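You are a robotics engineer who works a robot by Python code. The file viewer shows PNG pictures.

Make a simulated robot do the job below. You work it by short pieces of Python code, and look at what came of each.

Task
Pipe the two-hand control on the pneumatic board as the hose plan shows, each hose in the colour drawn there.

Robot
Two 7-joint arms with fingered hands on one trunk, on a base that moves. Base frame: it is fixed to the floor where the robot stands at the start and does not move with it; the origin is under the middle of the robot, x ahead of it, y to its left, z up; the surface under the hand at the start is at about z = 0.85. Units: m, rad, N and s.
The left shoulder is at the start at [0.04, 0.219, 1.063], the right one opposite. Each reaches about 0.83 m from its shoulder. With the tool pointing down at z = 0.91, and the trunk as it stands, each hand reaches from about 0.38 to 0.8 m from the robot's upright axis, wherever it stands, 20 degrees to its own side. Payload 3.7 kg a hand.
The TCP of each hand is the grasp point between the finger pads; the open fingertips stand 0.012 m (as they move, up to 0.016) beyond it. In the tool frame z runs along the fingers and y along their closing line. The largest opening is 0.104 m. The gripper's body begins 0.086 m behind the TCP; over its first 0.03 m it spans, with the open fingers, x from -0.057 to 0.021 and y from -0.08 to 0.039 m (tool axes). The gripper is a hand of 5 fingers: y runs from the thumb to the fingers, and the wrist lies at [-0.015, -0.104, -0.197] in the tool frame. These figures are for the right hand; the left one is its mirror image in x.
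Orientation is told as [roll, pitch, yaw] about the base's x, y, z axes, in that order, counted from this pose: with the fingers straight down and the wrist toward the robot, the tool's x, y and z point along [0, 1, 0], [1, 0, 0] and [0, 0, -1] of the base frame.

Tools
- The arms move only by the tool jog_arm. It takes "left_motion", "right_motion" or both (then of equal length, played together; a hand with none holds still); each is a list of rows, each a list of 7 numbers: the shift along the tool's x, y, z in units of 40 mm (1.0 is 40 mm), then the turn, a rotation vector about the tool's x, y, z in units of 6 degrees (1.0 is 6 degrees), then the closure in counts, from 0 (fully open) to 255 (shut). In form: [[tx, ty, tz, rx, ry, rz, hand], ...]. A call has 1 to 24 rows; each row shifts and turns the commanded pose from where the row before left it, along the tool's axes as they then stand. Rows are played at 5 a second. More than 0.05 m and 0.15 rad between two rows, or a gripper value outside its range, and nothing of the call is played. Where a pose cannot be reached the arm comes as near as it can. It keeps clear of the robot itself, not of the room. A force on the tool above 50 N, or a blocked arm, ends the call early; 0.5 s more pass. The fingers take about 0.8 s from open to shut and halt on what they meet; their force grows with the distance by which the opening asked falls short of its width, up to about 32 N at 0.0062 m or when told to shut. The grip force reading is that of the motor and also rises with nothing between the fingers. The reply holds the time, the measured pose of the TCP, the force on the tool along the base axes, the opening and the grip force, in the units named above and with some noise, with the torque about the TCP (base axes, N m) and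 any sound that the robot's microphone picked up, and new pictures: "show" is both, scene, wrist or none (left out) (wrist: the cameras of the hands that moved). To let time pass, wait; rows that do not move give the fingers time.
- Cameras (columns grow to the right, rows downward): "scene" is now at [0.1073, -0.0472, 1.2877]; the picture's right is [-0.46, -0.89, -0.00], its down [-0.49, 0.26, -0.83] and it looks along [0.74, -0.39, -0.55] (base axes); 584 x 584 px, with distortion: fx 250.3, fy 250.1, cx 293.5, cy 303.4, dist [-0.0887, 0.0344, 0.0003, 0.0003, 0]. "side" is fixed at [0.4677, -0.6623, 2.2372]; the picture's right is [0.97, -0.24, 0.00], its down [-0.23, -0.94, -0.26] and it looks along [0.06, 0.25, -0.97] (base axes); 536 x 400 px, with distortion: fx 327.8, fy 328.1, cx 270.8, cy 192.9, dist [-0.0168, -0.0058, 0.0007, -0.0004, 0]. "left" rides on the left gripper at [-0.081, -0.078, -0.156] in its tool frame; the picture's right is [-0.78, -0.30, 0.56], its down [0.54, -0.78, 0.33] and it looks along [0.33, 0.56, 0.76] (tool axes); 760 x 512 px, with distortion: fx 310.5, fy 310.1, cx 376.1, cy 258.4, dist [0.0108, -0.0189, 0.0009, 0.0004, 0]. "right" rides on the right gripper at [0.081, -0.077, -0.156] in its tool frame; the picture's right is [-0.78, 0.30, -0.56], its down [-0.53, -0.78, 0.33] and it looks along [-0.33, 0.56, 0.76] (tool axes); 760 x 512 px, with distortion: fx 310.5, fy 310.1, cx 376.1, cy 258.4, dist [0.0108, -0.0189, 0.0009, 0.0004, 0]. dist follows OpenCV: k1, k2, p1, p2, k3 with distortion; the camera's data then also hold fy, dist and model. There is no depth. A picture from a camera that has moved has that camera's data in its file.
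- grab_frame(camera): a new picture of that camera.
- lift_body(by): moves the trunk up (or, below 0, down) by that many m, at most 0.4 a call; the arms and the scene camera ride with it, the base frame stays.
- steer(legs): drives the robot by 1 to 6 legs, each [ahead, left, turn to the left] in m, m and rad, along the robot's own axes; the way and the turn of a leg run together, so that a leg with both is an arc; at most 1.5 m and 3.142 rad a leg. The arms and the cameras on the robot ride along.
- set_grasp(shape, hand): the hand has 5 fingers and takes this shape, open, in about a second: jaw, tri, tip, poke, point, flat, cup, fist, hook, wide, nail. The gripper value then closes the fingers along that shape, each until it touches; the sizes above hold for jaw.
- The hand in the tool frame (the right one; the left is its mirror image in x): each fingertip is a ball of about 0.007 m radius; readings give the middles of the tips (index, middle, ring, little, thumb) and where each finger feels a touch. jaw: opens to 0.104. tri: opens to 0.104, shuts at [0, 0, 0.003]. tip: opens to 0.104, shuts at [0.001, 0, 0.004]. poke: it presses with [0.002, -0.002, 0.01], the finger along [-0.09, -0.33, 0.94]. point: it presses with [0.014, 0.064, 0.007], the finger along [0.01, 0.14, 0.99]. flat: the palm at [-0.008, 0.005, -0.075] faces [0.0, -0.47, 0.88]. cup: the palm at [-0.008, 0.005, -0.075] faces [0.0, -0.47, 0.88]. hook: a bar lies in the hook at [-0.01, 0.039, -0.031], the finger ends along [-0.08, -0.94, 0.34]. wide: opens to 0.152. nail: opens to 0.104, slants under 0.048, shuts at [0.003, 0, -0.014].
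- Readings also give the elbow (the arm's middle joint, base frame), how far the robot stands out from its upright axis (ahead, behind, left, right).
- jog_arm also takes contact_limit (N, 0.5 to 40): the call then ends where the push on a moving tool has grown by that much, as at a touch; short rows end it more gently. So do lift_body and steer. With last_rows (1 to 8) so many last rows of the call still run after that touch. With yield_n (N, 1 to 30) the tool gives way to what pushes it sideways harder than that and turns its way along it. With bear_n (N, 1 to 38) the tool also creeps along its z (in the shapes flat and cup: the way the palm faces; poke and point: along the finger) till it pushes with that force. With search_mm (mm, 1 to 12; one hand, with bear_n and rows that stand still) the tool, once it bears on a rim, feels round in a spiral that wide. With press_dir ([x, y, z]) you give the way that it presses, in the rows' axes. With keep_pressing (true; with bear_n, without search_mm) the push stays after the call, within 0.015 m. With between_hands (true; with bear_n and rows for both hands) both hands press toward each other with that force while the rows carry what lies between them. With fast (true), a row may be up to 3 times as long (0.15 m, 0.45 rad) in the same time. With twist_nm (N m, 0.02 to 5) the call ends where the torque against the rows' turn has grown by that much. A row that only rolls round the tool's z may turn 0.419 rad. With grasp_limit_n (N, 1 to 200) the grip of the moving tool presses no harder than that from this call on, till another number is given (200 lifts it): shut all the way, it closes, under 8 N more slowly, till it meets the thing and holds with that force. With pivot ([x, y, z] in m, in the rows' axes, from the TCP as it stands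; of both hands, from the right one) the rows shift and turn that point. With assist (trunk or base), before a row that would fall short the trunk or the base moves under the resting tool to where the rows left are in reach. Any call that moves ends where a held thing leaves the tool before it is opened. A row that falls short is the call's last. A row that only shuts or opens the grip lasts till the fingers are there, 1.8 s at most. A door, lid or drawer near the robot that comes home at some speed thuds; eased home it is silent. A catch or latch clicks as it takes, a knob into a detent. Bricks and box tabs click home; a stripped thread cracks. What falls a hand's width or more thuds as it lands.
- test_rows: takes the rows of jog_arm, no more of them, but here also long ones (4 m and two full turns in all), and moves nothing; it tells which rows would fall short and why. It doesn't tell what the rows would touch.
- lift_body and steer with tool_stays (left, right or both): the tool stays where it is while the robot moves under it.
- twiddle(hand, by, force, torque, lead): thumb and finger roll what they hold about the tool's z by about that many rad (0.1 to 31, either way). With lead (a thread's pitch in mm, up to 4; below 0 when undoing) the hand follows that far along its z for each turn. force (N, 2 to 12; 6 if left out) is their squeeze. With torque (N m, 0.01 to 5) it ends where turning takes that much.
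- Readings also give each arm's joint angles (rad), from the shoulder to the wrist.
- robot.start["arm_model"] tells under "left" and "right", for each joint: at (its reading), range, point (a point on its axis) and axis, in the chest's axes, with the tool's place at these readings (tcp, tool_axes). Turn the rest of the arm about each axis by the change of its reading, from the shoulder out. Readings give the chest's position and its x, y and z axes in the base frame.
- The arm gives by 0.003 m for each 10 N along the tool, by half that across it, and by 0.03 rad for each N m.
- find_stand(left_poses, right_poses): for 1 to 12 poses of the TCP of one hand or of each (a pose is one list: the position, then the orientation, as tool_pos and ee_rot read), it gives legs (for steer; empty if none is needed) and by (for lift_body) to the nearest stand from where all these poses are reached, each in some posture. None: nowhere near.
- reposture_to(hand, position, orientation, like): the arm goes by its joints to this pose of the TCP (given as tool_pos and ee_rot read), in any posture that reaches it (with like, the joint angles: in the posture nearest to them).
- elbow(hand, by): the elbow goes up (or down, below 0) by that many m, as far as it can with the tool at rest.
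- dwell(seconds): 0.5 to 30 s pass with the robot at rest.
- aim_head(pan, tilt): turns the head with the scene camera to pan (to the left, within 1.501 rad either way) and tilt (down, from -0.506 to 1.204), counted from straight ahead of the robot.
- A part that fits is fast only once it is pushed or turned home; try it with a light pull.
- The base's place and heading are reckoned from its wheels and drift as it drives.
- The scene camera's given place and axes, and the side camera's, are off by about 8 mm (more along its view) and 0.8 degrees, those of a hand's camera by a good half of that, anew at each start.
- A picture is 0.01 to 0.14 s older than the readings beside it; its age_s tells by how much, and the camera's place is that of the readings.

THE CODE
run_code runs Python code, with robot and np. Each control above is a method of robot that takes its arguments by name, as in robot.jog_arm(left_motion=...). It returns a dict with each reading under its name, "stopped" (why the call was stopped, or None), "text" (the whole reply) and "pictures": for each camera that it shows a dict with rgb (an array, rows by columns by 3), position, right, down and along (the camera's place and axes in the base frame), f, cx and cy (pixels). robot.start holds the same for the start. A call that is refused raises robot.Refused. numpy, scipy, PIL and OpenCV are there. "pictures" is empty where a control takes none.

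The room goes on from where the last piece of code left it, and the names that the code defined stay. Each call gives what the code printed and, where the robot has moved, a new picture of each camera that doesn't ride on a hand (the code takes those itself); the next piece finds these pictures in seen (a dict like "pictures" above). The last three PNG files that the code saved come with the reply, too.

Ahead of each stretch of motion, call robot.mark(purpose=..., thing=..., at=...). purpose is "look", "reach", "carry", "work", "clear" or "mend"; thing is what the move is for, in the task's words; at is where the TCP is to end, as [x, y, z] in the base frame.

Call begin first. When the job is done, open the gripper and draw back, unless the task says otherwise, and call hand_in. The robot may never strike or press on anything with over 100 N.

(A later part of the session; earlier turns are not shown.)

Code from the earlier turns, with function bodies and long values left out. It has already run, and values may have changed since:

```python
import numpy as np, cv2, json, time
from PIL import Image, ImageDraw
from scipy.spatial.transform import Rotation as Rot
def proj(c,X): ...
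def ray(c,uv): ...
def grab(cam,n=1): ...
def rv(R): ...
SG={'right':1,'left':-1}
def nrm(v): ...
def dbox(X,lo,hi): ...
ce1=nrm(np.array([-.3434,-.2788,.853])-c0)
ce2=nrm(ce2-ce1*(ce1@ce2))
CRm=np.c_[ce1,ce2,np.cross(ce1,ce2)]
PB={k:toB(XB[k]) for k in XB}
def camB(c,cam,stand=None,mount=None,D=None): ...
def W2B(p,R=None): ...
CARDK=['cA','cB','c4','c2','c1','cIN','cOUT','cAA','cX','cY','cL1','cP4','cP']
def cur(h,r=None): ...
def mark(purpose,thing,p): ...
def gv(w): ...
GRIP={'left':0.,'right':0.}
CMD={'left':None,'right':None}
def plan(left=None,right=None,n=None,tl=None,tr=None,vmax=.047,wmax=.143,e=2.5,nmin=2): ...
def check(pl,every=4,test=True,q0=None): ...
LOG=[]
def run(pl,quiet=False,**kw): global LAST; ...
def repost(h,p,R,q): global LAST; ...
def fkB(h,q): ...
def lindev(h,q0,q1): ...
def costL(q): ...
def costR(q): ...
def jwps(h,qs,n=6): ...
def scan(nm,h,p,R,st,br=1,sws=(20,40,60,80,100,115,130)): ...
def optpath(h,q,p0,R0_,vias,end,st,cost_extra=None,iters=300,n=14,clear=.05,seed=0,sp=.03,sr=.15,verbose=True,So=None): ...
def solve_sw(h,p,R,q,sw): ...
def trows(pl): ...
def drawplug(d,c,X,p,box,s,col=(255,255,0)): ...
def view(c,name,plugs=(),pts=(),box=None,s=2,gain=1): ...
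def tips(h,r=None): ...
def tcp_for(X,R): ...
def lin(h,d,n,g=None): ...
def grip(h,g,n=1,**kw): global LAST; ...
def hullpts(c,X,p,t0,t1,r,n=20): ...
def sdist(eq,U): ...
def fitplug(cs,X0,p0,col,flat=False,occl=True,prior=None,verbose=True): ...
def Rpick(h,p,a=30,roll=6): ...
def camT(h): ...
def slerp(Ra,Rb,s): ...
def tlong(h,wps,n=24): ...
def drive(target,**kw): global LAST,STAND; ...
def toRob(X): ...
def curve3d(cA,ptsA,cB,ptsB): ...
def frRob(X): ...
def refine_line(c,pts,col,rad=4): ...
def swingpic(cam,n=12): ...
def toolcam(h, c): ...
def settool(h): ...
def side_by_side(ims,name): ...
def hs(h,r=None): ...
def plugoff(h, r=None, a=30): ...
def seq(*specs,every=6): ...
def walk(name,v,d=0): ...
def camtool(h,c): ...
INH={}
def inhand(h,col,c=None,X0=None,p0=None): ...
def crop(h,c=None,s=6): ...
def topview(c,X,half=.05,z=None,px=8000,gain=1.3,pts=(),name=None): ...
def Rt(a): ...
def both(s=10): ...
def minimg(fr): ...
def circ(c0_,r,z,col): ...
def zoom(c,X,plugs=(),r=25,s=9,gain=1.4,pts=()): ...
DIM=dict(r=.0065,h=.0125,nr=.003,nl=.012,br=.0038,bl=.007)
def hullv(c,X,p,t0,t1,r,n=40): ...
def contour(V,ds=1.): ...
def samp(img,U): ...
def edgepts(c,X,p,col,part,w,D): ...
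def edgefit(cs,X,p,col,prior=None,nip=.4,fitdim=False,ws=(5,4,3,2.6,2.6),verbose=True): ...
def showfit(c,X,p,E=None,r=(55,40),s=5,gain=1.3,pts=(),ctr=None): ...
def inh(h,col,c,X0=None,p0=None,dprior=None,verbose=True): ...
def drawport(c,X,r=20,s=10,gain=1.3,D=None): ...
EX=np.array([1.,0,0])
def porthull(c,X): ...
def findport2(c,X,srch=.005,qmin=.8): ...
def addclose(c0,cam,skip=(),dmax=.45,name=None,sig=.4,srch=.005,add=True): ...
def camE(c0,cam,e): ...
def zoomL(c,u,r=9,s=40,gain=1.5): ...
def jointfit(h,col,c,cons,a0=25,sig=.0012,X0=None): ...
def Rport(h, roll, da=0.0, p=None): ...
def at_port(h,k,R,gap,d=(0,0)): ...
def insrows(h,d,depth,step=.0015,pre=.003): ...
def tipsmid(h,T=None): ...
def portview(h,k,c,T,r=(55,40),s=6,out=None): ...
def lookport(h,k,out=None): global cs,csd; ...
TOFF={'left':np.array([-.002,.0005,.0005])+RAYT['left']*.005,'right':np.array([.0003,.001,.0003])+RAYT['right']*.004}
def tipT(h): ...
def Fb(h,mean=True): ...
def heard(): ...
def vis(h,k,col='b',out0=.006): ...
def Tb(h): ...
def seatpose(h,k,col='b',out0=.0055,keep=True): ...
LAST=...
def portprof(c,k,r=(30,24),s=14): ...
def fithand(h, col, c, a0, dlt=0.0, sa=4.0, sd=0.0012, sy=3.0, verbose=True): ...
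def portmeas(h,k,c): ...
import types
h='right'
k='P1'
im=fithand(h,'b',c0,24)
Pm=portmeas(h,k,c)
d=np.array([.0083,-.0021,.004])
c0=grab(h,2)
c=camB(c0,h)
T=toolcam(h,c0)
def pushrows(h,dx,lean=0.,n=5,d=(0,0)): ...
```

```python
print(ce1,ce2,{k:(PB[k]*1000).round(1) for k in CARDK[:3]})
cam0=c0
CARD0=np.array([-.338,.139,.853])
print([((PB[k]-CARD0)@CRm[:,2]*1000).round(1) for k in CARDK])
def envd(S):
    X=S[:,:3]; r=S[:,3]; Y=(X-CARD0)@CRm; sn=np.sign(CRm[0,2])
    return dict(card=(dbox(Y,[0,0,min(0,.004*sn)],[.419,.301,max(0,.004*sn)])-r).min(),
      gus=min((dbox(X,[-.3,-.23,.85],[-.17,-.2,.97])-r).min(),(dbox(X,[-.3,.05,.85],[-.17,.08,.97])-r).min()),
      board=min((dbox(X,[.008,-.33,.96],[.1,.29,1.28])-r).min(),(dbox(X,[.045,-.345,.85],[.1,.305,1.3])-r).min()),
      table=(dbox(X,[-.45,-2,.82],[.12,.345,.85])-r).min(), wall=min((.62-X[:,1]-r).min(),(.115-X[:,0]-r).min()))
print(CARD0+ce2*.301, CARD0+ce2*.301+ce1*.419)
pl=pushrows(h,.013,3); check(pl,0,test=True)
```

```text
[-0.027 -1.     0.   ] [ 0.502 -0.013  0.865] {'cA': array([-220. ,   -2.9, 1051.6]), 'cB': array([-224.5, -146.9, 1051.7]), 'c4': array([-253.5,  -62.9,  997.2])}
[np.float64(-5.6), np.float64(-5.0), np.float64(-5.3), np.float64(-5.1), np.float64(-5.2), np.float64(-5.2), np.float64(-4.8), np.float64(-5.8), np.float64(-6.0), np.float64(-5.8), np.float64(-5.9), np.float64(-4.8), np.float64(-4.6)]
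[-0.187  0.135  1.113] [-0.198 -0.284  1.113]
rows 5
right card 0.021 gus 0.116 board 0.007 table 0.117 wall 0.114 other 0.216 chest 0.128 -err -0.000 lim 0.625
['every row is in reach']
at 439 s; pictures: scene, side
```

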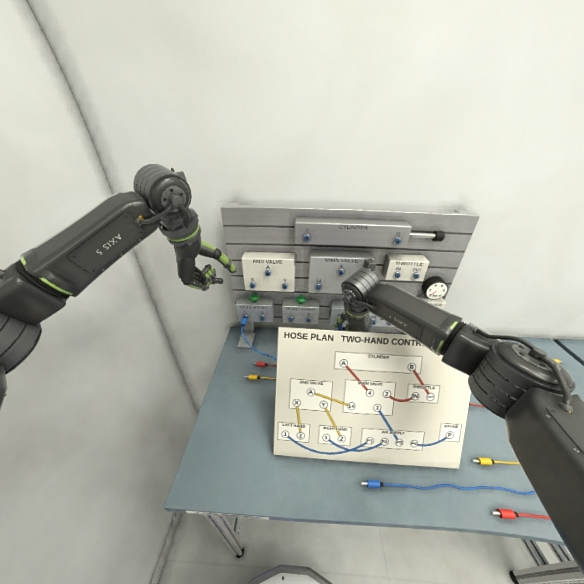

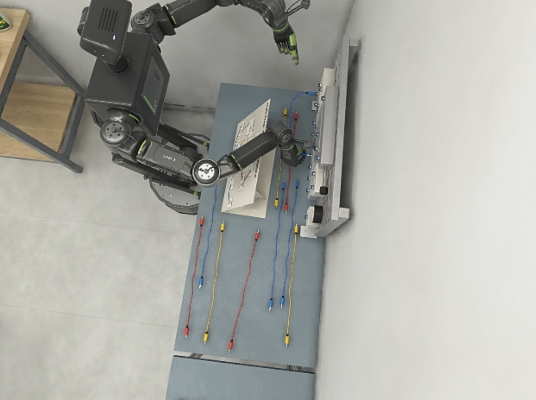

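```python
CARD0=CARD0-CRm[:,2]*.0053
pl=pushrows(h,.013,3,n=6); mark('work','blue hose home in P1',pl[h]['P'][-1])
grip(h,255,1,grasp_limit_n=13)
run(pl,contact_limit=15)
X,im=seatpose(h,k,'b'); print(Fb(h),hs(h))
cc=grab(h,1); side_by_side([im,view(cc,None,s=350/512,gain=1.3)],'a.png')
```

```text
! right joints allow a turn about the tool's z of: [0.698, -1.222]
r p [-24.2 -24.1 987.1] F [ 0.8  0.5 -0.4] T [0.   0.   0.01] w 0.0058 gf 13 q [ 1.4   0.3  -1.41  1.05 -2.07  1.39 -0.44] sw 80 dev [-0.7 -0.4  0.7] 0.2deg
   tips [0.0005, 0.0111, 0.0039] [-0.0011, -0.0113, 0.0019] touch [[0.0006, 0.0072, 0.0041], None, None, None, [-0.0013, -0.0058, 0.0031]]
  ! right joints allow a turn about the tool's z of: [0.698, -1.222]
r p [-18.8 -25.3 985.6] F [-12.8  -1.2  -0.1] T [-0.03  0.07 -0.01] w 0.0052 gf 13 q [ 1.4   0.28 -1.42  1.03 -2.1   1.37 -0.41] sw 80 dev [-7.9 -1.8 -0.7] 0.7deg
   showing 5.5 mm, tilt 0.4 deg, tips-plug [-0.1  0.5 -2.6] 15 
[-12.8  -1.2  -0.1] w 5.2 gf 13.4 idx [ 1.5 11.6  5.2] th [ -2.9 -10.2   2.9] touch [[-0.2, 8.1, 3.7], None, None, None, [-3.6, -7.1, 2.3]]
at 441 s; pictures: scene, side, a.png
```

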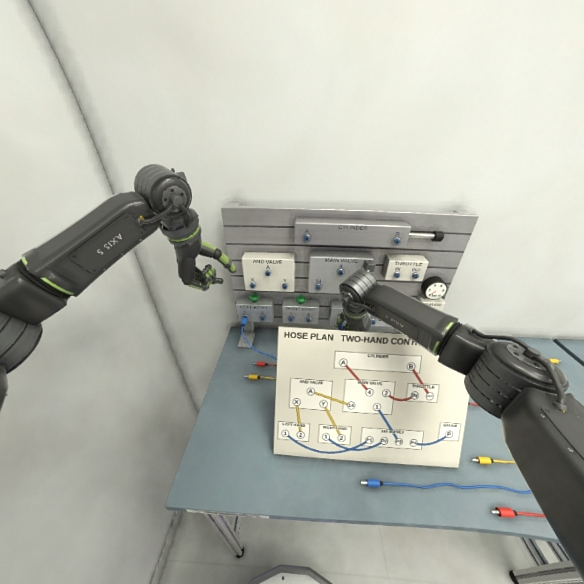

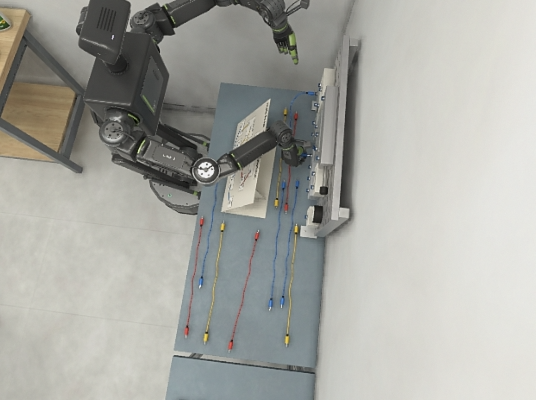

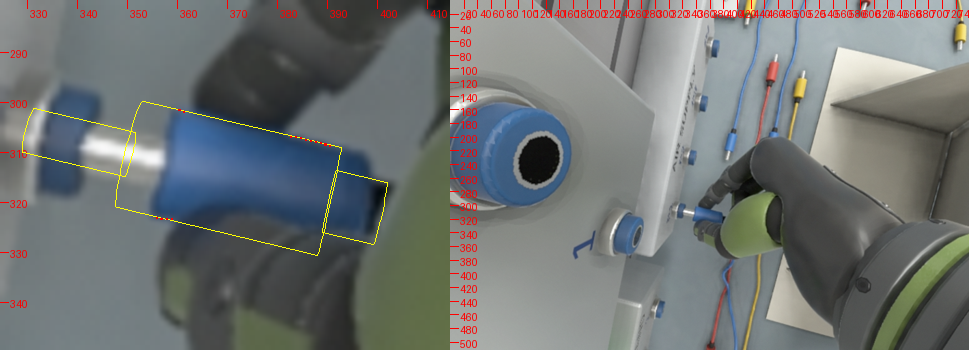

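```python
cam0=grab(h,4); c=camB(cam0,h); T=toolcam(h,cam0)
uv=findport2(c,PB[k],srch=0,qmin=.3); print(uv,proj(c,PB[k]),findport2.q)
Pm=c['position']+ray(c,uv)*np.linalg.norm(PB[k]-c['position'])
X,p=fitplug([c],Pm-EX*.023,EX,'b',prior=lambda X,p:np.r_[(X+p*.0228-Pm)@nrm(Pm-c['position'])*1000])
X,p,E=edgefit([c],X,p,'b',nip=.3,prior=lambda X,p:np.r_[(X+p*.0228-Pm)@nrm(Pm-c['position'])*600])
print('front-port',((X+p*DIM['h']-Pm)*1000).round(1),'tips-plug',((tipsmid(h,T)-X)*1000).round(1),'ray',nrm(Pm-c['position']))
u=proj(c,Pm)[0].round()
side_by_side([showfit(c,X,p,E[0],r=(45,35),s=8,ctr=(X+Pm)/2),view(c,None,box=(u[0]-22,u[1]-17,u[0]+23,u[1]+18),s=16,gain=1.4)],'a.png')
```

```text
[342.   308.45] [[342.305 308.824]] 0.9793791183491103
plug [-20.7 -24.6 979.1] [ 0.997 -0.021  0.078] rms 0.16
edge [-20.7 -24.3 979.2] [ 0.997 -0.016  0.08 ] n [(28, 38)] rms 0.16 
front-port [-9.4  0.3 -0.8] tips-plug [ 3.8  0.1 -0.8] ray [ 0.129  0.214 -0.968]
at 441 s; pictures: a.png
```

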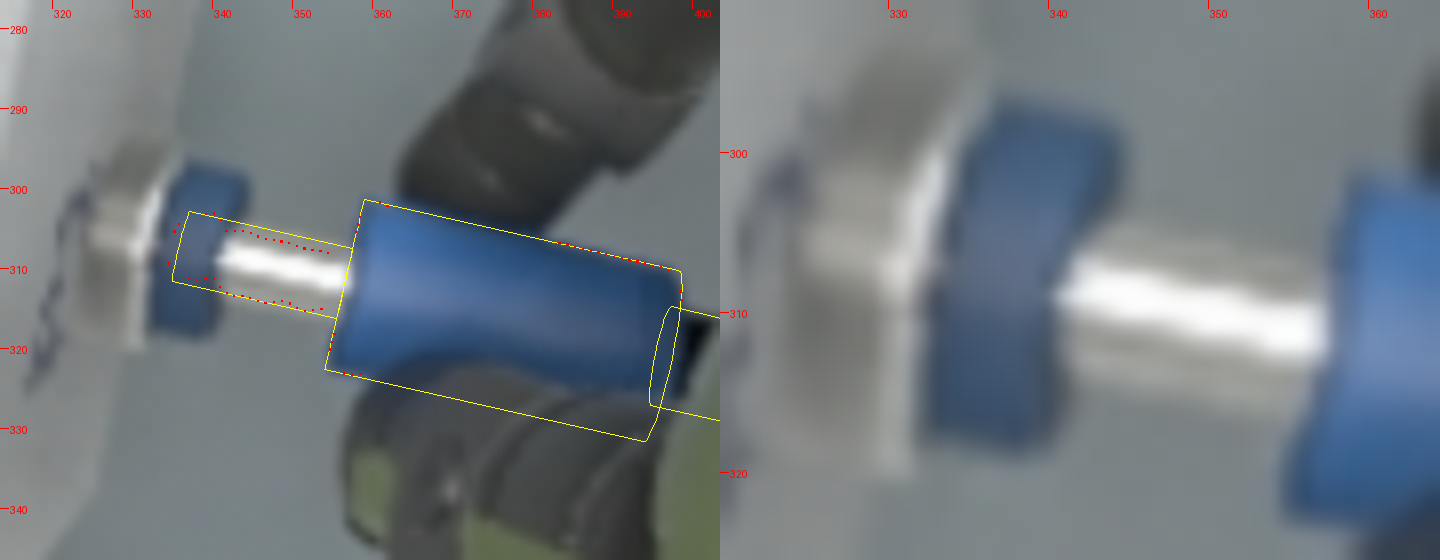

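```python
Rb=W2B(np.zeros(3),np.eye(3))[1]
for i,r in enumerate(LOG):
    p,R=cur('left',r)
    if np.linalg.norm(p-PB['L1'])<.06 and i>len(LOG)-90:
        f=np.array(r['left_fingertips'])[[0,4]].mean(0)
        print(i,r['t'],((p+R@(f+TOFF['left'])-PB['L1'])*1000).round(1),(Rb@r['left_contact_force']).round(1),'w %.1f gf %.0f'%(r['left_grip_width']*1000,r['left_gripper_force']),(r['stopped'] or '')[:20],[l for l in r['text'].split('\n') if 'heard' in l or 'sound' in l])
```

```text
55 374.7 [-32.3  -3.3  -2.5] [ 0.4 -0.6  0.3] w 10.8 gf 3  []
56 377.0 [-24.7  -7.5  -2.6] [-0.4  0.5 -0.3] w 11.2 gf 3 stopped in row 9 (le []
57 379.4 [-11.9  -8.   -4.4] [-4.5 -2.8 -1.2] w 8.5 gf 7  []
58 380.6 [-17.1  -1.8  -4.3] [ 0.1 -1.8 -0.1] w 17.3 gf 0  []
59 382.1 [-40.9  -3.8  -1.5] [ 0.6 -0.3 -0.2] w 21.4 gf 0  []
60 382.8 [-39.9  -3.8  -5. ] [0.1 0.8 0.2] w 22.2 gf 0  []
61 383.9 [-40.5  -4.2  -4.5] [-0.3 -0.   0.1] w 1.5 gf 6  []
62 386.3 [-37.9  -5.3  -5.7] [-6.4 -1.4  0.3] w 0.6 gf 6 stopped in row 10 (l []
63 389.4 [-30.   -5.   -8.4] [-19.7  -3.4  -0.3] w 0.1 gf 10  []
64 391.1 [-30.   -0.4   1.8] [ 0.1 -0.5  0. ] w 22.6 gf 0  []
65 392.2 [-24.4  -2.2   0.2] [-0.2 -0.4  0.1] w 18.9 gf 0  []
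66 393.1 [-24.3  -2.4  -0.1] [-0.8  0.1 -0.2] w 12.5 gf 8  []
67 395.5 [-25.   -2.2   0.6] [3.  0.3 0.3] w 11.1 gf 20  []
68 396.4 [-24.1  -0.6   0. ] [-6.1 -0.8  0.7] w 11.0 gf 19  []
69 397.3 [-23.6  -0.6  -1.4] [-11.7   0.4  -0.4] w 11.3 gf 20  []
70 398.4 [-20.9  -1.2  -1. ] [-16.3  -0.4   1. ] w 11.2 gf 20  []
71 400.6 [-16.5  -1.1  -1.3] [-24.4  -0.3   2. ] w 9.4 gf 31  []
72 402.1 [-19.1  -0.4   0.1] [ 1.6 -0.   0.7] w 10.9 gf 15  []
73 403.1 [-21.   -0.   -0.9] [ 5.7 -1.  -0.4] w 11.1 gf 15  []
74 405.2 [-20.2   0.7   0.3] [ 7.2  0.1 -0.6] w 11.2 gf 15  []
75 407.3 [-20.4   1.   -0.9] [-3.2 -0.7 -2.3] w 10.8 gf 15  []
76 409.7 [-18.6  -2.2   1.5] [ 0.2 -0.2  0.4] w 17.0 gf 0  []
77 410.6 [-24.8  -2.7   0.8] [-0.4  0.   1.1] w 17.0 gf 0  []
78 411.7 [-24.4  -2.7   0.6] [-0.   0.9 -0.9] w 8.8 gf 12  []
79 412.8 [-22.7  -2.2   0.2] [-9.1  1.3  0. ] w 9.1 gf 12  []
80 413.9 [-24.4  -4.   -0.7] [-2.   0.2  0.8] w 9.3 gf 12  []
81 415.1 [-24.8  -2.8  -0.8] [2.5 1.2 0.7] w 9.2 gf 12  []
82 416.2 [-25.6  -2.9   0.1] [ 4.1 -0.1  0.7] w 9.2 gf 12  []
83 417.6 [-30.6  -2.4   0.6] [ 0.1  0.  -0.2] w 8.8 gf 12  []
84 419.7 [-23.1  -2.4  -1. ] [-8.3  1.1  0.1] w 8.8 gf 12  []
85 420.3 [-23.5  -2.1  -1. ] [-7.3  0.2 -0.9] w 6.9 gf 32  []
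86 422.6 [ -1.1 -12.4  -8.8] [-8.9 -6.   0. ] w 5.1 gf 32 stopped in row 9 (le []
87 426.1 [-27.3   0.7   1. ] [0.5 0.4 0.2] w 20.8 gf 0  []
88 426.9 [-28.   -2.5   0.3] [ 0.2 -0.2  0.9] w 20.7 gf 0  []
89 428.2 [-26.6  -3.4   0.9] [-0.2  0.3 -0.7] w 7.6 gf 14  []
90 430.0 [-20.6  -0.4  -0.1] [-11.6   1.4  -0.1] w 7.7 gf 14  []
91 430.7 [-22.9  -0.4   0.3] [-5.6  1.5 -0.1] w 7.8 gf 14  []
92 432.8 [-24.3  -0.8  -0.1] [-0.9 -0.  -0.4] w 29.3 gf 0  []
at 441 s; pictures: none, as the robot has not moved
```

```python
cmdp=pl[h]['P'][-1],pl[h]['R'][-1]; CMD[h]=cmdp
pl2=pushrows(h,.006,0,n=4,d=(0,.0015))
run(pl2,grasp_limit_n=20,contact_limit=9)
def seat2(h,k,col,out0=.007,ax=None):
    c0_=grab(h,3); c=camB(c0_,h); T=toolcam(h,c0_); uv=findport2(c,PB[k],srch=0,qmin=.5); ok=uv is not None and np.linalg.norm(uv-proj(c,PB[k])[0])<6
    Pm=c['position']+ray(c,uv)*np.linalg.norm(PB[k]-c['position']) if ok else PB[k]; v=nrm(Pm-c['position'])
    def pr(X,p):
        Q=X+p*(Pm[0]-X[0])/p[0]; return np.r_[(Q-Pm)@nrm(v-EX*v[0])*1000,(p-EX)@v*6]
    X,p=fitplug([c],Pm-EX*(DIM['h']+out0),EX,col,prior=pr,verbose=False); X,p,E=edgefit([c],X,p,col,nip=0,prior=pr,verbose=False)
    g=(Pm[0]-X[0]-DIM['h']*p[0])*1000; seat2.gap=g; seat2.X=X; seat2.p=p; seat2.T=T; seat2.c=c; seat2.Pm=Pm
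    print('   showing %.1f mm'%g,'dir',p.round(3),'front-port',((X+p*DIM['h']-Pm)[1:]*1000).round(1),'tips-plug',((tipsmid(h,T)-X)*1000).round(1),len(E[0][1]),'' if ok else 'NO PORT','cam x %.3f'%c['position'][0])
    return showfit(c,X,p,E[0],r=(42,30),s=6,ctr=(X+Pm)/2)
seat2(h,k,'b').save('a.png'); print(Fb(h),hs(h))
```

```text
! right joints allow a turn about the tool's z of: [0.698, -1.222]
r p [-12.5 -24.6 987. ] F [-16.6  -1.3   2.5] T [ 0.07  0.16 -0.15] w 0.0045 gf 20 q [ 1.41  0.26 -1.42  0.98 -2.09  1.36 -0.44] sw 80 dev [-7.6 -1.1 -0.8] 0.5deg
   showing 8.1 mm dir [0.998 0.027 0.053] front-port [-0.5 -0.6] tips-plug [ 5.7  1.1 -1.3] 32  cam x -0.019
[-16.6  -1.3   2.5] w 4.5 gf 20.5 idx [ 1.5 11.6  5.2] th [-7.7 -9.1  1.2] touch [[0.1, 8.2, 5.4], None, None, None, [-8.1, -4.4, 2.3]]
at 442 s; pictures: scene, side, a.png
```

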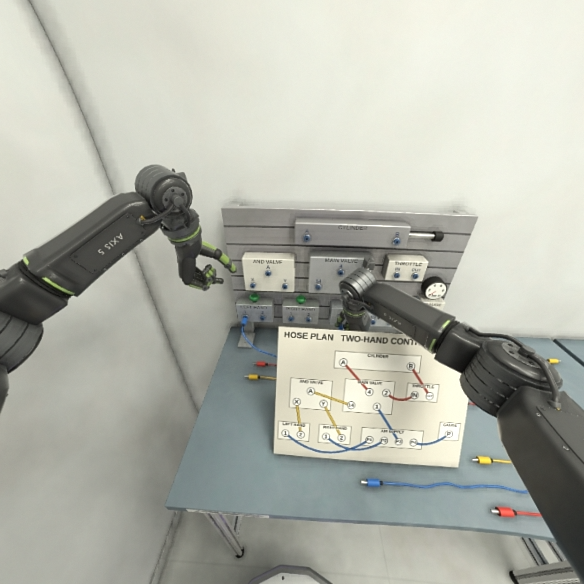

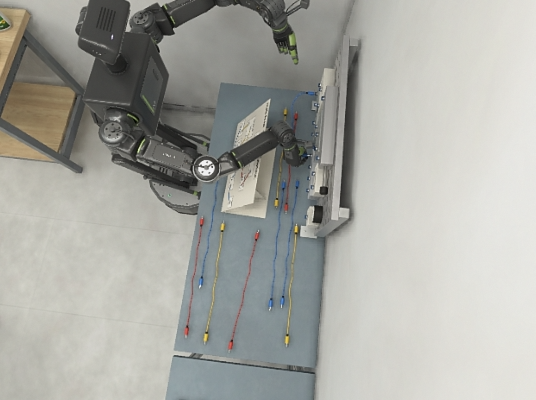

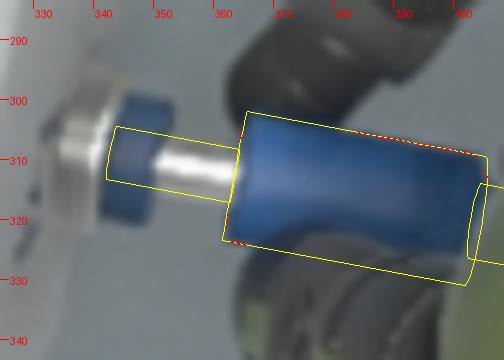

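```python
def yawR(h,R,deg,lean=0.):
    # thumb side forward by deg (about the axis across both the port axis and the pinch line); lean back by lean
    n=nrm(np.cross(EX,R[:,1])); Q=Rot.from_rotvec(n*np.radians(deg)).as_matrix()
    if (Q@-R[:,1])[0]<(-R[:,1])[0] and deg>0: Q=Q.T
    R2=Q@R; L=Rot.from_rotvec(nrm(R2[:,1]-EX*R2[0,1])*np.radians(lean)*SG[h]).as_matrix()
    return L@R2
def wrench(h,P):
    p,R=cur(h); F=Rb@LAST[h+'_contact_force']; T=Rb@LAST[h+'_torque']; return F.round(1),(T+np.cross(p-P,F)).round(3)
Tm=seat2.T; Rn=yawR(h,Tm[1],8,4); print('tool y x-comp',Tm[1][0,1].round(3),Rn[0,1].round(3),'cam',(Tm[1]@camtool(h,cam0)['position']).round(3),(Rn@camtool(h,cam0)['position']).round(3))
MID=np.array([0.0007,-0.0008,0.0037])+TOFF[h]
ctr=Pm-EX*(.0081+DIM['h']+.004); pn=ctr-Rn@MID
CMD[h]=pl2[h]['P'][-1],pl2[h]['R'][-1]
g=gv(.024); GRIP[h]=g
pl3=plan(right=[(pn,Rn,g)],n=5); check(pl3,0,test=False); print(pn,CMD[h][0]); GRIP[h]=255
```

```text
tool y x-comp -0.09 -0.227 cam [-0.005 -0.042  0.188] [-0.007 -0.042  0.188]
rows 5
right card 0.026 gus 0.108 board 0.003 table 0.119 wall 0.110 other 0.204 chest 0.124 -err -0.000 lim 0.557
[-0.027 -0.027  0.988] [-0.005 -0.024  0.988]
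at 442 s; pictures: none, as the robot has not moved
```

```python
Rn=yawR(h,Tm[1],6,3); pn=ctr-Rn@MID
mark('mend','blue hose plug in P1, new grip',pn)
p0,R0=CMD[h]; g=gv(.022)
pl3=plan(right=[(p0+[-.006,0,0],R0,g),(pn,Rn,g)],n=7,tr=[.45,1]); pl3[h]['rows'][:,6]=g
run(pl3,grasp_limit_n=12)
seat2(h,k,'b').save('a.png'); print(Fb(h),hs(h)); CMD[h]=seat2.T
```

```text
! right joints allow a turn about the tool's z of: [1.222, -1.396]
r p [-26.5 -28.8 988. ] F [0.5 0.8 1. ] T [0.01 0.   0.  ] w 0.0222 gf 0 q [ 1.41  0.29 -1.42  1.07 -2.1   1.44 -0.27] sw 80 dev [ 0.1 -2.1  0.5] 111.9deg
   showing 8.7 mm dir [0.998 0.015 0.064] front-port [-0.1 -0.6] tips-plug [-5.  -2.   2.6] 85  cam x -0.034
[0.5 0.8 1. ] w 22.2 gf 0.0 idx [-0.2 18.2  4. ] th [ -0.3 -18.3   3.4] touch None
at 446 s; pictures: scene, side, a.png
```

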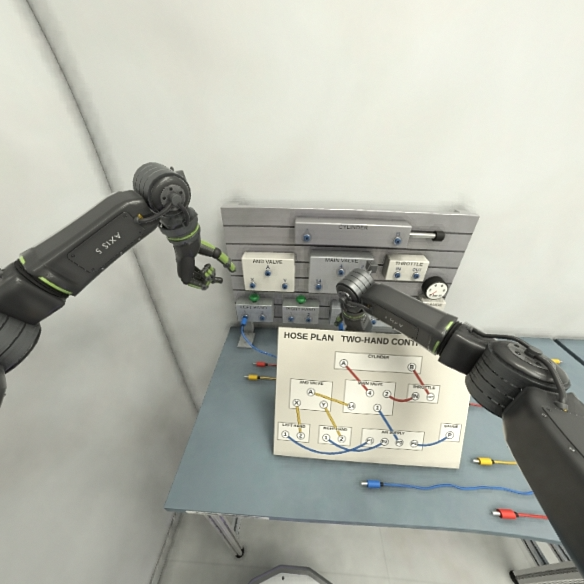

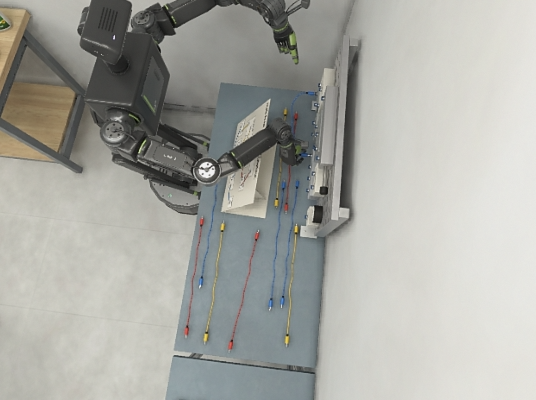

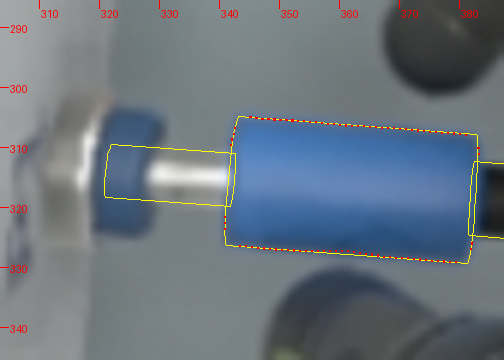

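```python
R0=np.array([[0,1,0],[1,0,0],[0,0,-1.]])
used=set()
for n_,v_ in list(globals().items()):
    if isinstance(v_,types.FunctionType) and (v_.__code__.co_filename=='<string>' or v_.__code__.co_filename.startswith('code')):
        def walkc(co):
            import dis
            for i_ in dis.get_instructions(co):
                if i_.opname=='LOAD_GLOBAL': used.add((i_.argval,n_))
            for k_ in co.co_consts:
                if isinstance(k_,types.CodeType): walkc(k_)
        walkc(v_.__code__)
from collections import defaultdict
dd_=defaultdict(list)
for a_,b_ in used:
    if a_ in globals() and not callable(globals()[a_]) and not isinstance(globals()[a_],types.ModuleType): dd_[a_].append(b_)
print({a:b[:3] for a,b in dd_.items()})
print(np.degrees(np.linalg.norm(rv(cur(h)[1]@CMD[h][1].T))))
```

```text
{'LAST': ['cur', 'Fb', 'wrench'], 'DIM': ['seat2', 'showfit', 'seatpose'], 'SG': ['inhand', 'ptool', 'yawR'], 'st': ['costL', 'solve_sw', 'costR'], 'CMD': ['insrows', 'run', 'lookport'], 'EX': ['porthull', 'seat2', 'vis'], 'robot': ['repost', 'grip', 'camT'], 't_': ['frRob', 'fkB', 'toRob'], 'Rc': ['frRob', 'fkB', 'toRob'], 'INH': ['tipT', 'inhand', 'Rport'], 'GRIP': ['plan', 'grip', 'insrows'], 'DS': ['drive', 'BA', 'B2W'], 'multi': ['res'], 'csd': ['lookport', 'jointfit', 'circ'], 'MOUNT': ['camB', 'BA', 'camE'], 'qD': ['costL'], 'PB': ['addview', 'at_port', 'lookport'], 'VIEWS': ['addview', 'addclose', 'BA'], 'STAND': ['addview', 'W2B', 'addclose'], 'MD': ['family', 'check', 'fk'], 'PD': ['drawport', 'portview', 'porthull'], 'USED': ['addclose', 'addview'], 'RB': ['toB', 'drive_leg', 'B2W'], 'LC': ['lookport'], 'TOFF': ['tipsmid', 'fithand', 'portview'], 'R0': ['rpy', 'Rrpy'], 'OBo': ['toB', 'toW'], 'qP': ['costR'], 'ph': ['Rt'], 'Rb': ['wrench'], 'NOM':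 ['toolcam'], 'ports': ['addview', 'addclose', 'BA'], 'RBODY': ['fitplug'], 'CAMS': ['BA'], 'SIG': ['BA'], 'CRm': ['findcard', 'envd'], 'sig': ['res'], 'cs': ['jointfit', 'lookport'], 'ce1': ['findcard'], 'HB': ['fitplug'], 'C0': ['camT', 'res'], 'CARDK': ['addview'], 'LOG': ['grip', 'run'], 'found': ['walk'], 'CARD0': ['envd'], 'PIN': ['tcp_for'], 'HUE': ['edgepts'], 'TPL': ['findcard'], 'up': ['Rpick', 'Rhold'], 'd': ['circ'], 'q0': ['costL'], 'OB': ['res'], 'ce2': ['findcard'], 'q0r': ['costR'], 'cams': ['res']}
0.21279161189951498
at 446 s; pictures: none, as the robot has not moved
```

```python
mark('work','blue hose home in P1',CMD[h][0]+[.006,0,0])
dd=np.r_[0,(seat2.Pm-tipsmid(h))[1:]]+[0,.0003,-.0003]; print(dd*1000)
run(lin(h,dd,2,gv(.017)),quiet=True)
grip(h,255,1,grasp_limit_n=16)
ims=[seat2(h,k,'b',.0087)]; print(wrench(h,seat2.Pm))
for i in range(3):
    run(lin(h,[.003,0,0],2),quiet=True); ims.append(seat2(h,k,'b',seat2.gap/1000)); print(i,*wrench(h,seat2.Pm),hs(h)[:62],heard())
Image.fromarray(np.vstack([np.hstack([np.array(a) for a in ims[:2]]),np.hstack([np.array(a) for a in ims[2:]])])).save('a.png')
```

```text
[ 0.     2.564 -1.423]
  ! right joints allow a turn about the tool's z of: [1.222, -1.396]
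r p [-27.8 -25.6 986.3] F [-0.6  0.7  0.5] T [0.   0.02 0.  ] w 0.0112 gf 16 q [ 1.41  0.28 -1.42  1.07 -2.1   1.44 -0.26] sw 80 dev [-0.5  0.  -1.9] 0.2deg
   tips [0.0012, 0.0119, 0.0042] [0.0002, -0.0113, 0.0012] touch [[0.0015, 0.0084, 0.0035], None, None, None, [0.0013, -0.0058, 0.0047]]
   showing 8.6 mm dir [0.999 0.014 0.039] front-port [-0.1 -0.4] tips-plug [-5.6 -0.9  1.5] 42  cam x -0.034
(array([-0.6,  0.7,  0.5]), array([-0.002,  0.034, -0.022]))
   showing 8.6 mm dir [0.999 0.024 0.042] front-port [-0.1 -0.4] tips-plug [-5.  -0.7  1.8] 39  cam x -0.033
0 [-3.2 -0.5  1. ] [-0.001 -0.008 -0.013] w 11.1 gf 16.1 idx [ 1.2 11.9  4.2] th [  0.2 -11.3   1.2] tou []
   showing 8.0 mm dir [ 0.997 -0.003  0.075] front-port [ 0.  -0.8] tips-plug [-4.2 -0.8  0.6] 39  cam x -0.030
1 [-8.8 -1.1  0.8] [-0.006 -0.053 -0.001] w 11.1 gf 15.7 idx [ 1.2 11.9  4.2] th [-0.9 -9.7  1.8] touch  []
   showing 7.9 mm dir [ 0.998 -0.003  0.059] front-port [-0.1 -0.6] tips-plug [ 4.  -3.5  6.7] 29  cam x -0.026
2 [-3.  -2.8  5.6] [-0.011  0.113  0.029] w 10.8 gf 16.3 idx [7.8 5.7 2.1] th [-2.6 -8.1  0.7] touch [[3 []
at 450 s; pictures: scene, side, a.png
```

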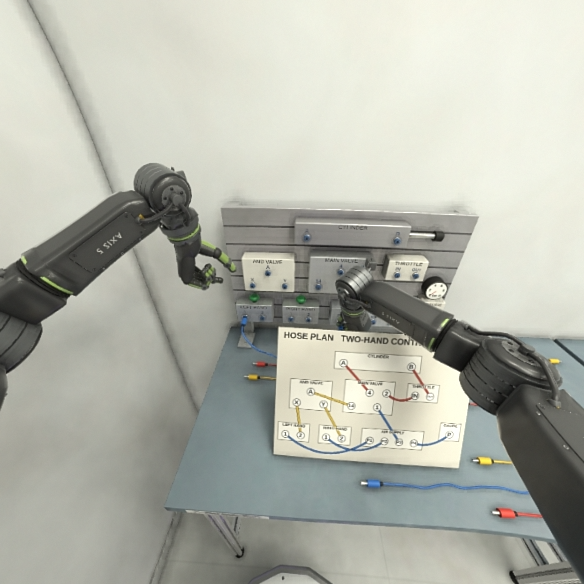

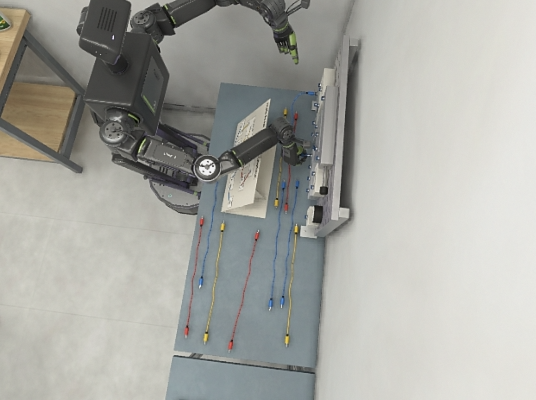

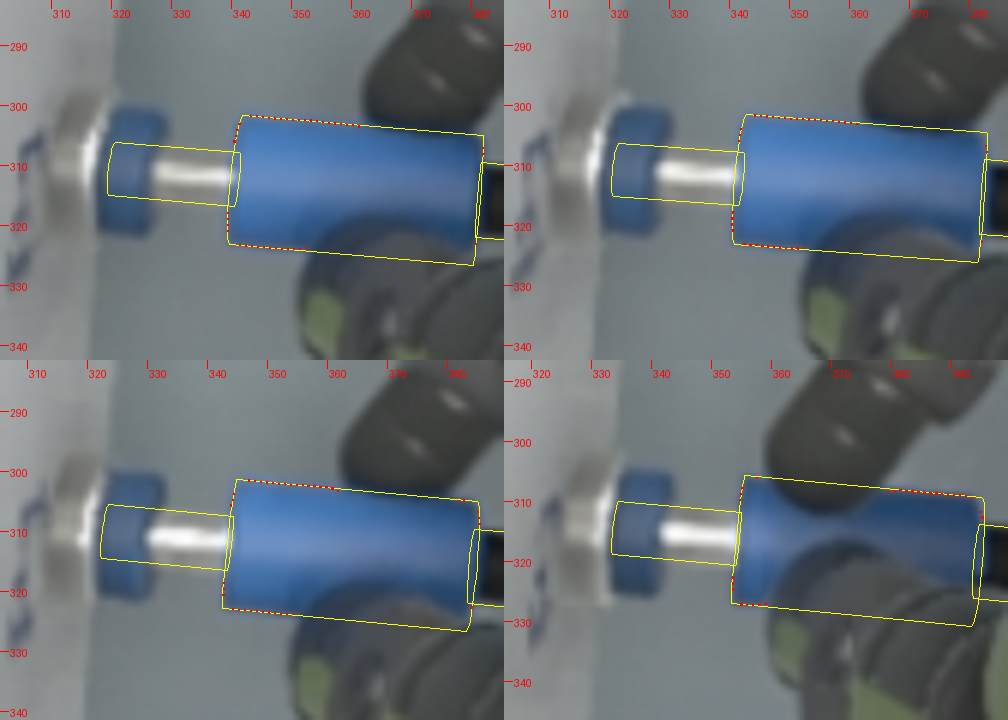

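```python
Pm=seat2.Pm; T_=seat2.T; Rn=yawR(h,T_[1],-6,0) if False else T_[1]
# pinch centre goes to the axis, 8 mm behind the rear face
MIDO=np.array([0.0003,0,0.0038])+TOFF[h]
ctr=Pm-EX*(.0082+2*DIM['h']+.0085); pn=ctr-Rn@MIDO+[0,0,-.001]
mark('mend','blue hose plug in P1, fingertips behind its shoulder',pn)
pa,Ra=CMD[h]; g=gv(.022)
pl3=plan(right=[(pa+[-.005,0,0],Ra,g),(pn,Rn,g)],n=7,tr=[.4,1]); pl3[h]['rows'][:,6]=g; check(pl3,0,test=False)
run(pl3,grasp_limit_n=8)
seat2(h,k,'b',.008); print(Fb(h),hs(h)); CMD[h]=seat2.T
showfit(seat2.c,seat2.X,seat2.p,r=(60,40),s=7,ctr=seat2.X-EX*.005,gain=1.6).save('a.png')
```

```text
rows 7
right card 0.020 gus 0.096 board 0.013 table 0.118 wall 0.120 other 0.208 chest 0.126 -err -0.000 lim 0.540
  ! right joints allow a turn about the tool's z of: [3.491, -1.222]
r p [-45.9 -24.9 985. ] F [ 0.1  0.3 -0.5] T [-0.04  0.01  0.01] w 0.0224 gf 0 q [ 1.4   0.33 -1.43  1.18 -2.11  1.47 -0.2 ] sw 81 dev [-2.1  0.7 -2.3] 0.2deg
   showing 8.0 mm dir [ 0.997 -0.     0.071] front-port [ 0.1 -0.7] tips-plug [-22.8  -0.   -1.2] 89  cam x -0.052
[ 0.1  0.3 -0.5] w 22.4 gf 0.0 idx [ 0.3 18.6  4.5] th [  0.1 -19.5   2.5] touch None
at 454 s; pictures: scene, side, a.png
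```

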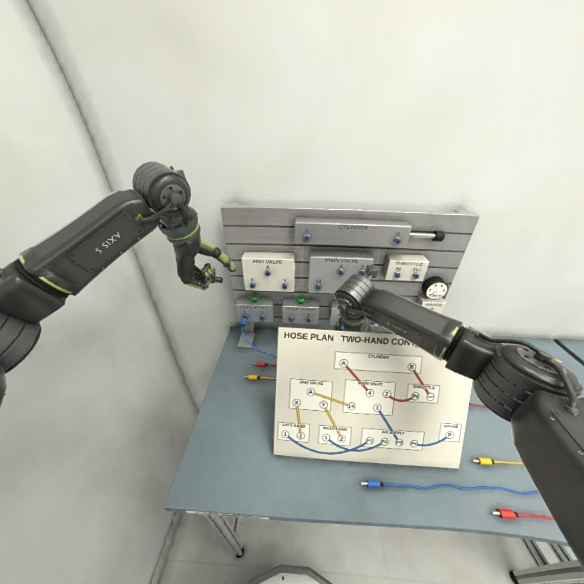

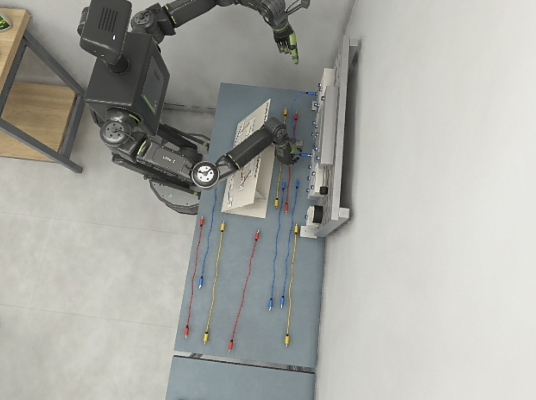

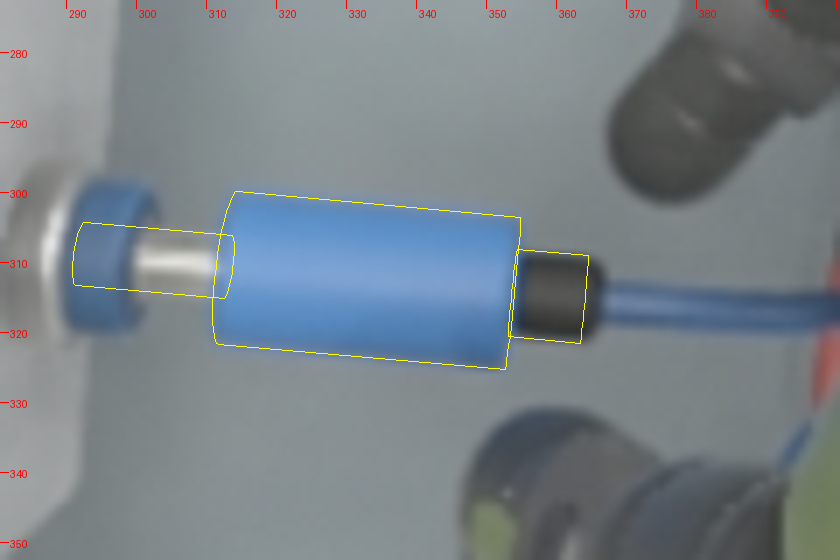

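```python
mark('work','blue hose home in P1',CMD[h][0]+[.008,0,0])
grip(h,255,1,grasp_limit_n=8)
ims=[seat2(h,k,'b',.008)]; print(wrench(h,seat2.Pm))
for i in range(3):
    run(lin(h,[.0035,0,0],2),quiet=True); ims.append(seat2(h,k,'b',seat2.gap/1000)); print(i,*wrench(h,seat2.Pm),hs(h)[:62],heard())
    if abs(wrench(h,seat2.Pm)[0][2])>4: break
while len(ims)<4: ims.append(ims[-1])
Image.fromarray(np.vstack([np.hstack([np.array(a) for a in ims[:2]]),np.hstack([np.array(a) for a in ims[2:]])])).save('a.png')
```

```text
! right joints allow a turn about the tool's z of: [3.491, -1.222]
r p [-46.4 -25.2 985.4] F [-2.1 -0.5 -0.2] T [ 0.01  0.   -0.02] w 0.0000 gf 4 q [ 1.4   0.33 -1.43  1.18 -2.11  1.47 -0.2 ] sw 81 dev [-0.5  1.7  0.8] 0.2deg
   tips [0.0012, 0.0068, 0.0053] [0.0003, -0.0092, 0.0026] touch [[0.0026, 0.003, 0.0063], None, None, None, [0.0026, -0.004, 0.0049]]
   showing 7.9 mm dir [ 0.998 -0.001  0.062] front-port [ 0.1 -0.7] tips-plug [-22.4   0.2  -0.6] 88  cam x -0.053
(array([-2.1, -0.5, -0.2]), array([ 0.012, -0.016,  0.002]))
   showing 7.3 mm dir [ 0.99  -0.009  0.14 ] front-port [ 0.2 -1.3] tips-plug [-21.5  -0.2  -0.9] 86  cam x -0.048
0 [-5.7 -0.3  1.1] [0.01  0.082 0.027] w 0.0 gf 7.8 idx [1.6 8.3 5.1] th [-2.  -9.1  2.9] touch [[0.0 []
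   showing 7.6 mm dir [0.993 0.004 0.114] front-port [-0.  -1.1] tips-plug [-19.2  -1.4   0.7] 82  cam x -0.047
1 [-8.  -0.6  0.2] [-0.004  0.043 -0.018] w 0.0 gf 8.1 idx [2.9 7.9 4.8] th [-2.9 -8.1  2.9] touch [[1.3 []
   showing 7.6 mm dir [0.994 0.005 0.113] front-port [-0.  -1.1] tips-plug [-18.3  -0.9  -0.4] 78  cam x -0.045
2 [-12.6  -1.2   2.2] [-0.008  0.106 -0.018] w 0.0 gf 8.3 idx [2.1 8.1 4.8] th [-3.9 -7.3  2.9] touch [[3.0 []
at 457 s; pictures: scene, side, a.png
```

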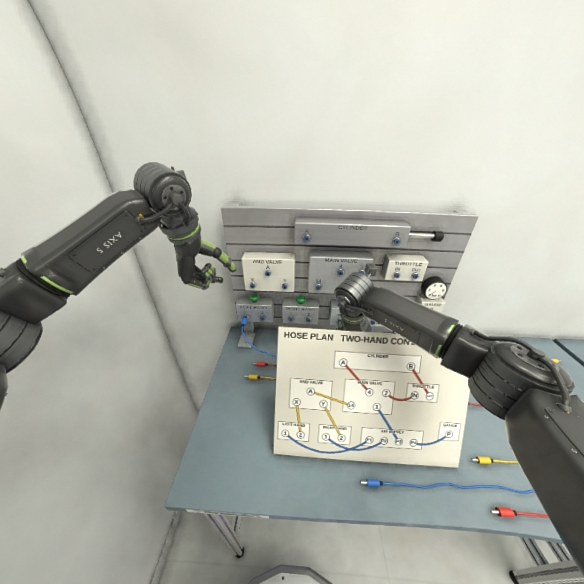

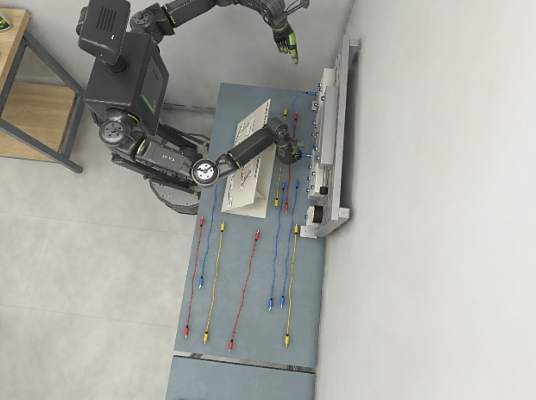

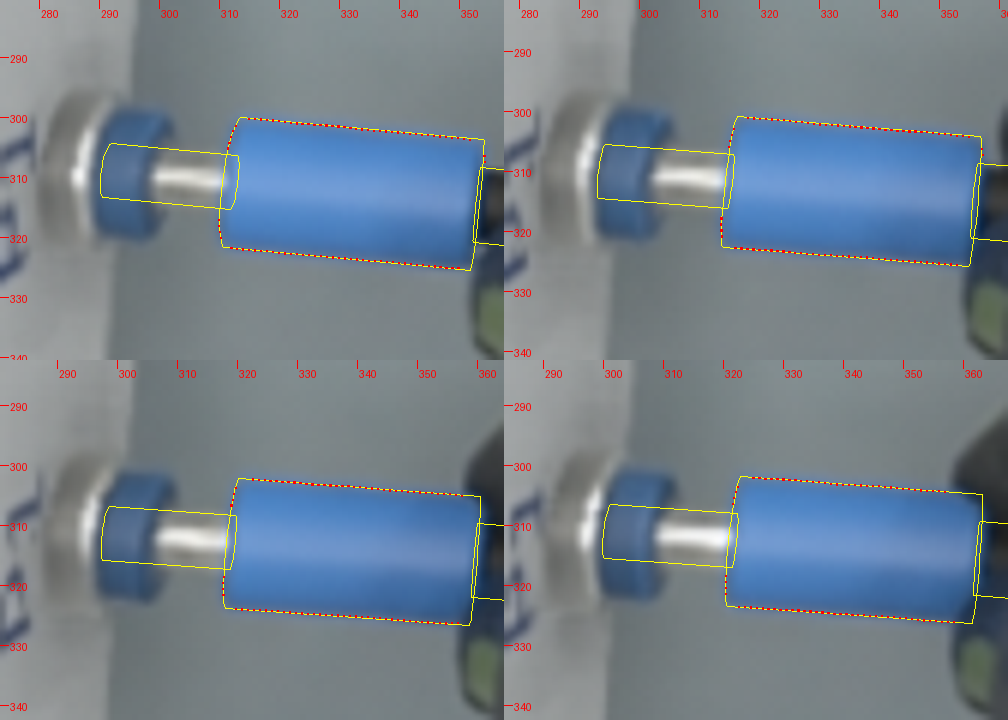

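```python
ims=[]
run(lin(h,[0,0,.0035],3),quiet=True); ims.append(seat2(h,k,'b',seat2.gap/1000)); print(*wrench(h,seat2.Pm),hs(h),heard())
showfit(seat2.c,seat2.X,seat2.p,r=(60,40),s=6,ctr=seat2.X-EX*.005,gain=1.6).save('a.png')
```

```text
showing 7.1 mm dir [0.995 0.005 0.101] front-port [ 0.  -0.9] tips-plug [-18.2  -1.3   0.7] 77  cam x -0.045
[-11.1  -1.   -0.7] [ 0.016 -0.008 -0.051] w 0.0 gf 7.4 idx [2.1 8.1 4.8] th [-3.4 -6.4  2.9] touch [[2.3, 4.5, 7.3], None, None, None, [-2.6, -2.7, 3.7]] []
at 458 s; pictures: scene, side, a.png
```

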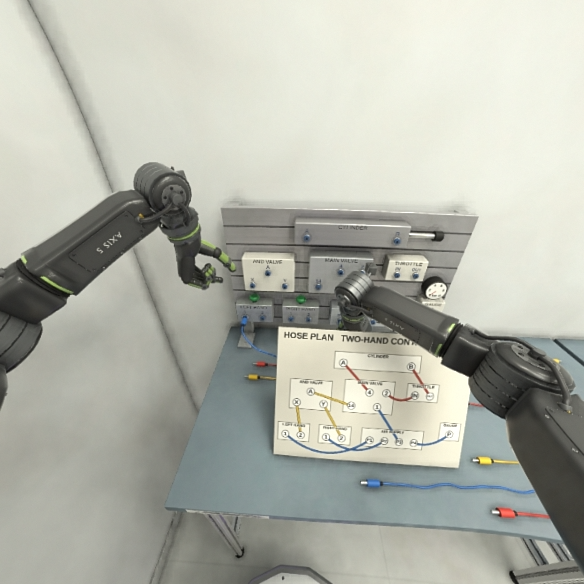

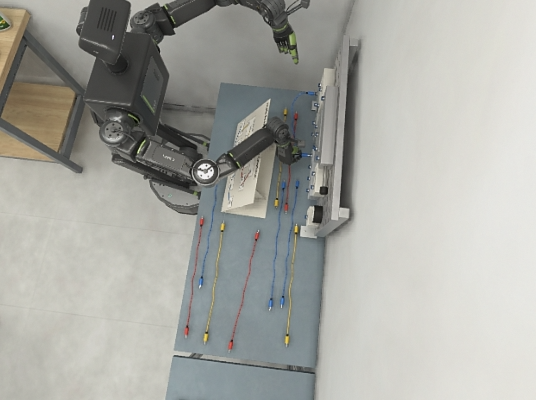

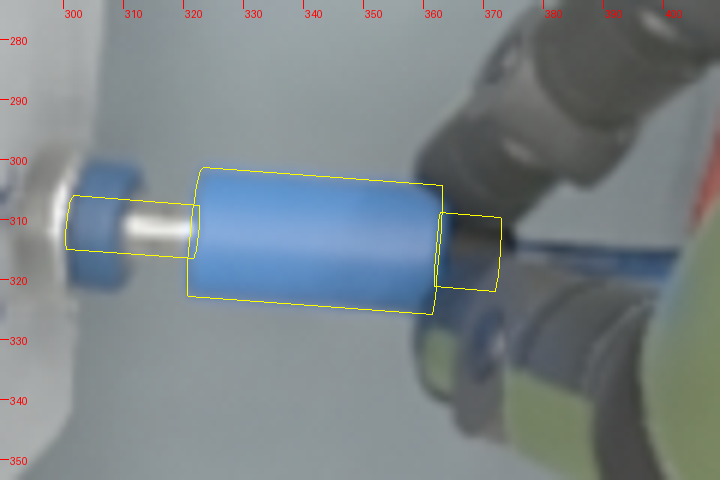

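```python
for i in range(3):
    F_,M_=wrench(h,seat2.Pm); dl=np.clip([-M_[2]*.025,M_[1]*.025],-.002,.002)
    run(lin(h,[.004,dl[0],dl[1]+.0005],3),quiet=True); ims.append(seat2(h,k,'b',seat2.gap/1000-.001)); print(i,(dl*1000).round(1),*wrench(h,seat2.Pm),hs(h)[:62],heard())
    if abs(wrench(h,seat2.Pm)[0][2])>5 or wrench(h,seat2.Pm)[0][0]<-24: break
showfit(seat2.c,seat2.X,seat2.p,r=(60,40),s=6,ctr=seat2.X-EX*.005,gain=1.6).save('a.png')
```

```text
showing 6.8 mm dir [0.993 0.002 0.119] front-port [ 0. -1.] tips-plug [-18.2  -0.8   0.7] 75  cam x -0.044
0 [ 1.3 -0.2] [-17.2  -2.4   0.6] [-0.003  0.035 -0.004] w 0.0 gf 7.6 idx [1.7 9.  4.9] th [-5.  -7.   2.4] touch [[3.6 []
   showing 6.4 mm dir [0.996 0.014 0.085] front-port [ 0.  -0.7] tips-plug [-17.1  -0.3  -0. ] 74  cam x -0.039
1 [0.1 0.9] [-20.6  -2.1   0.1] [ 0.06   0.004 -0.009] w 0.0 gf 8.0 idx [ 1.6 10.3  6.4] th [-5.6 -6.6  1.9] touch [[ []
   showing -8.0 mm dir [0.999 0.015 0.028] front-port [ 0.2 -0. ] tips-plug [-22.7  -0.7   0.2] 82  cam x -0.035
2 [0.2 0.1] [-17.1  -2.6   0.3] [ 0.003  0.012 -0.009] w 0.0 gf 8.4 idx [ 1.6 10.3  6.4] th [-4.4 -5.7  1.7] touch [[ ['heard: snap']
at 461 s; pictures: scene, side, a.png
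```

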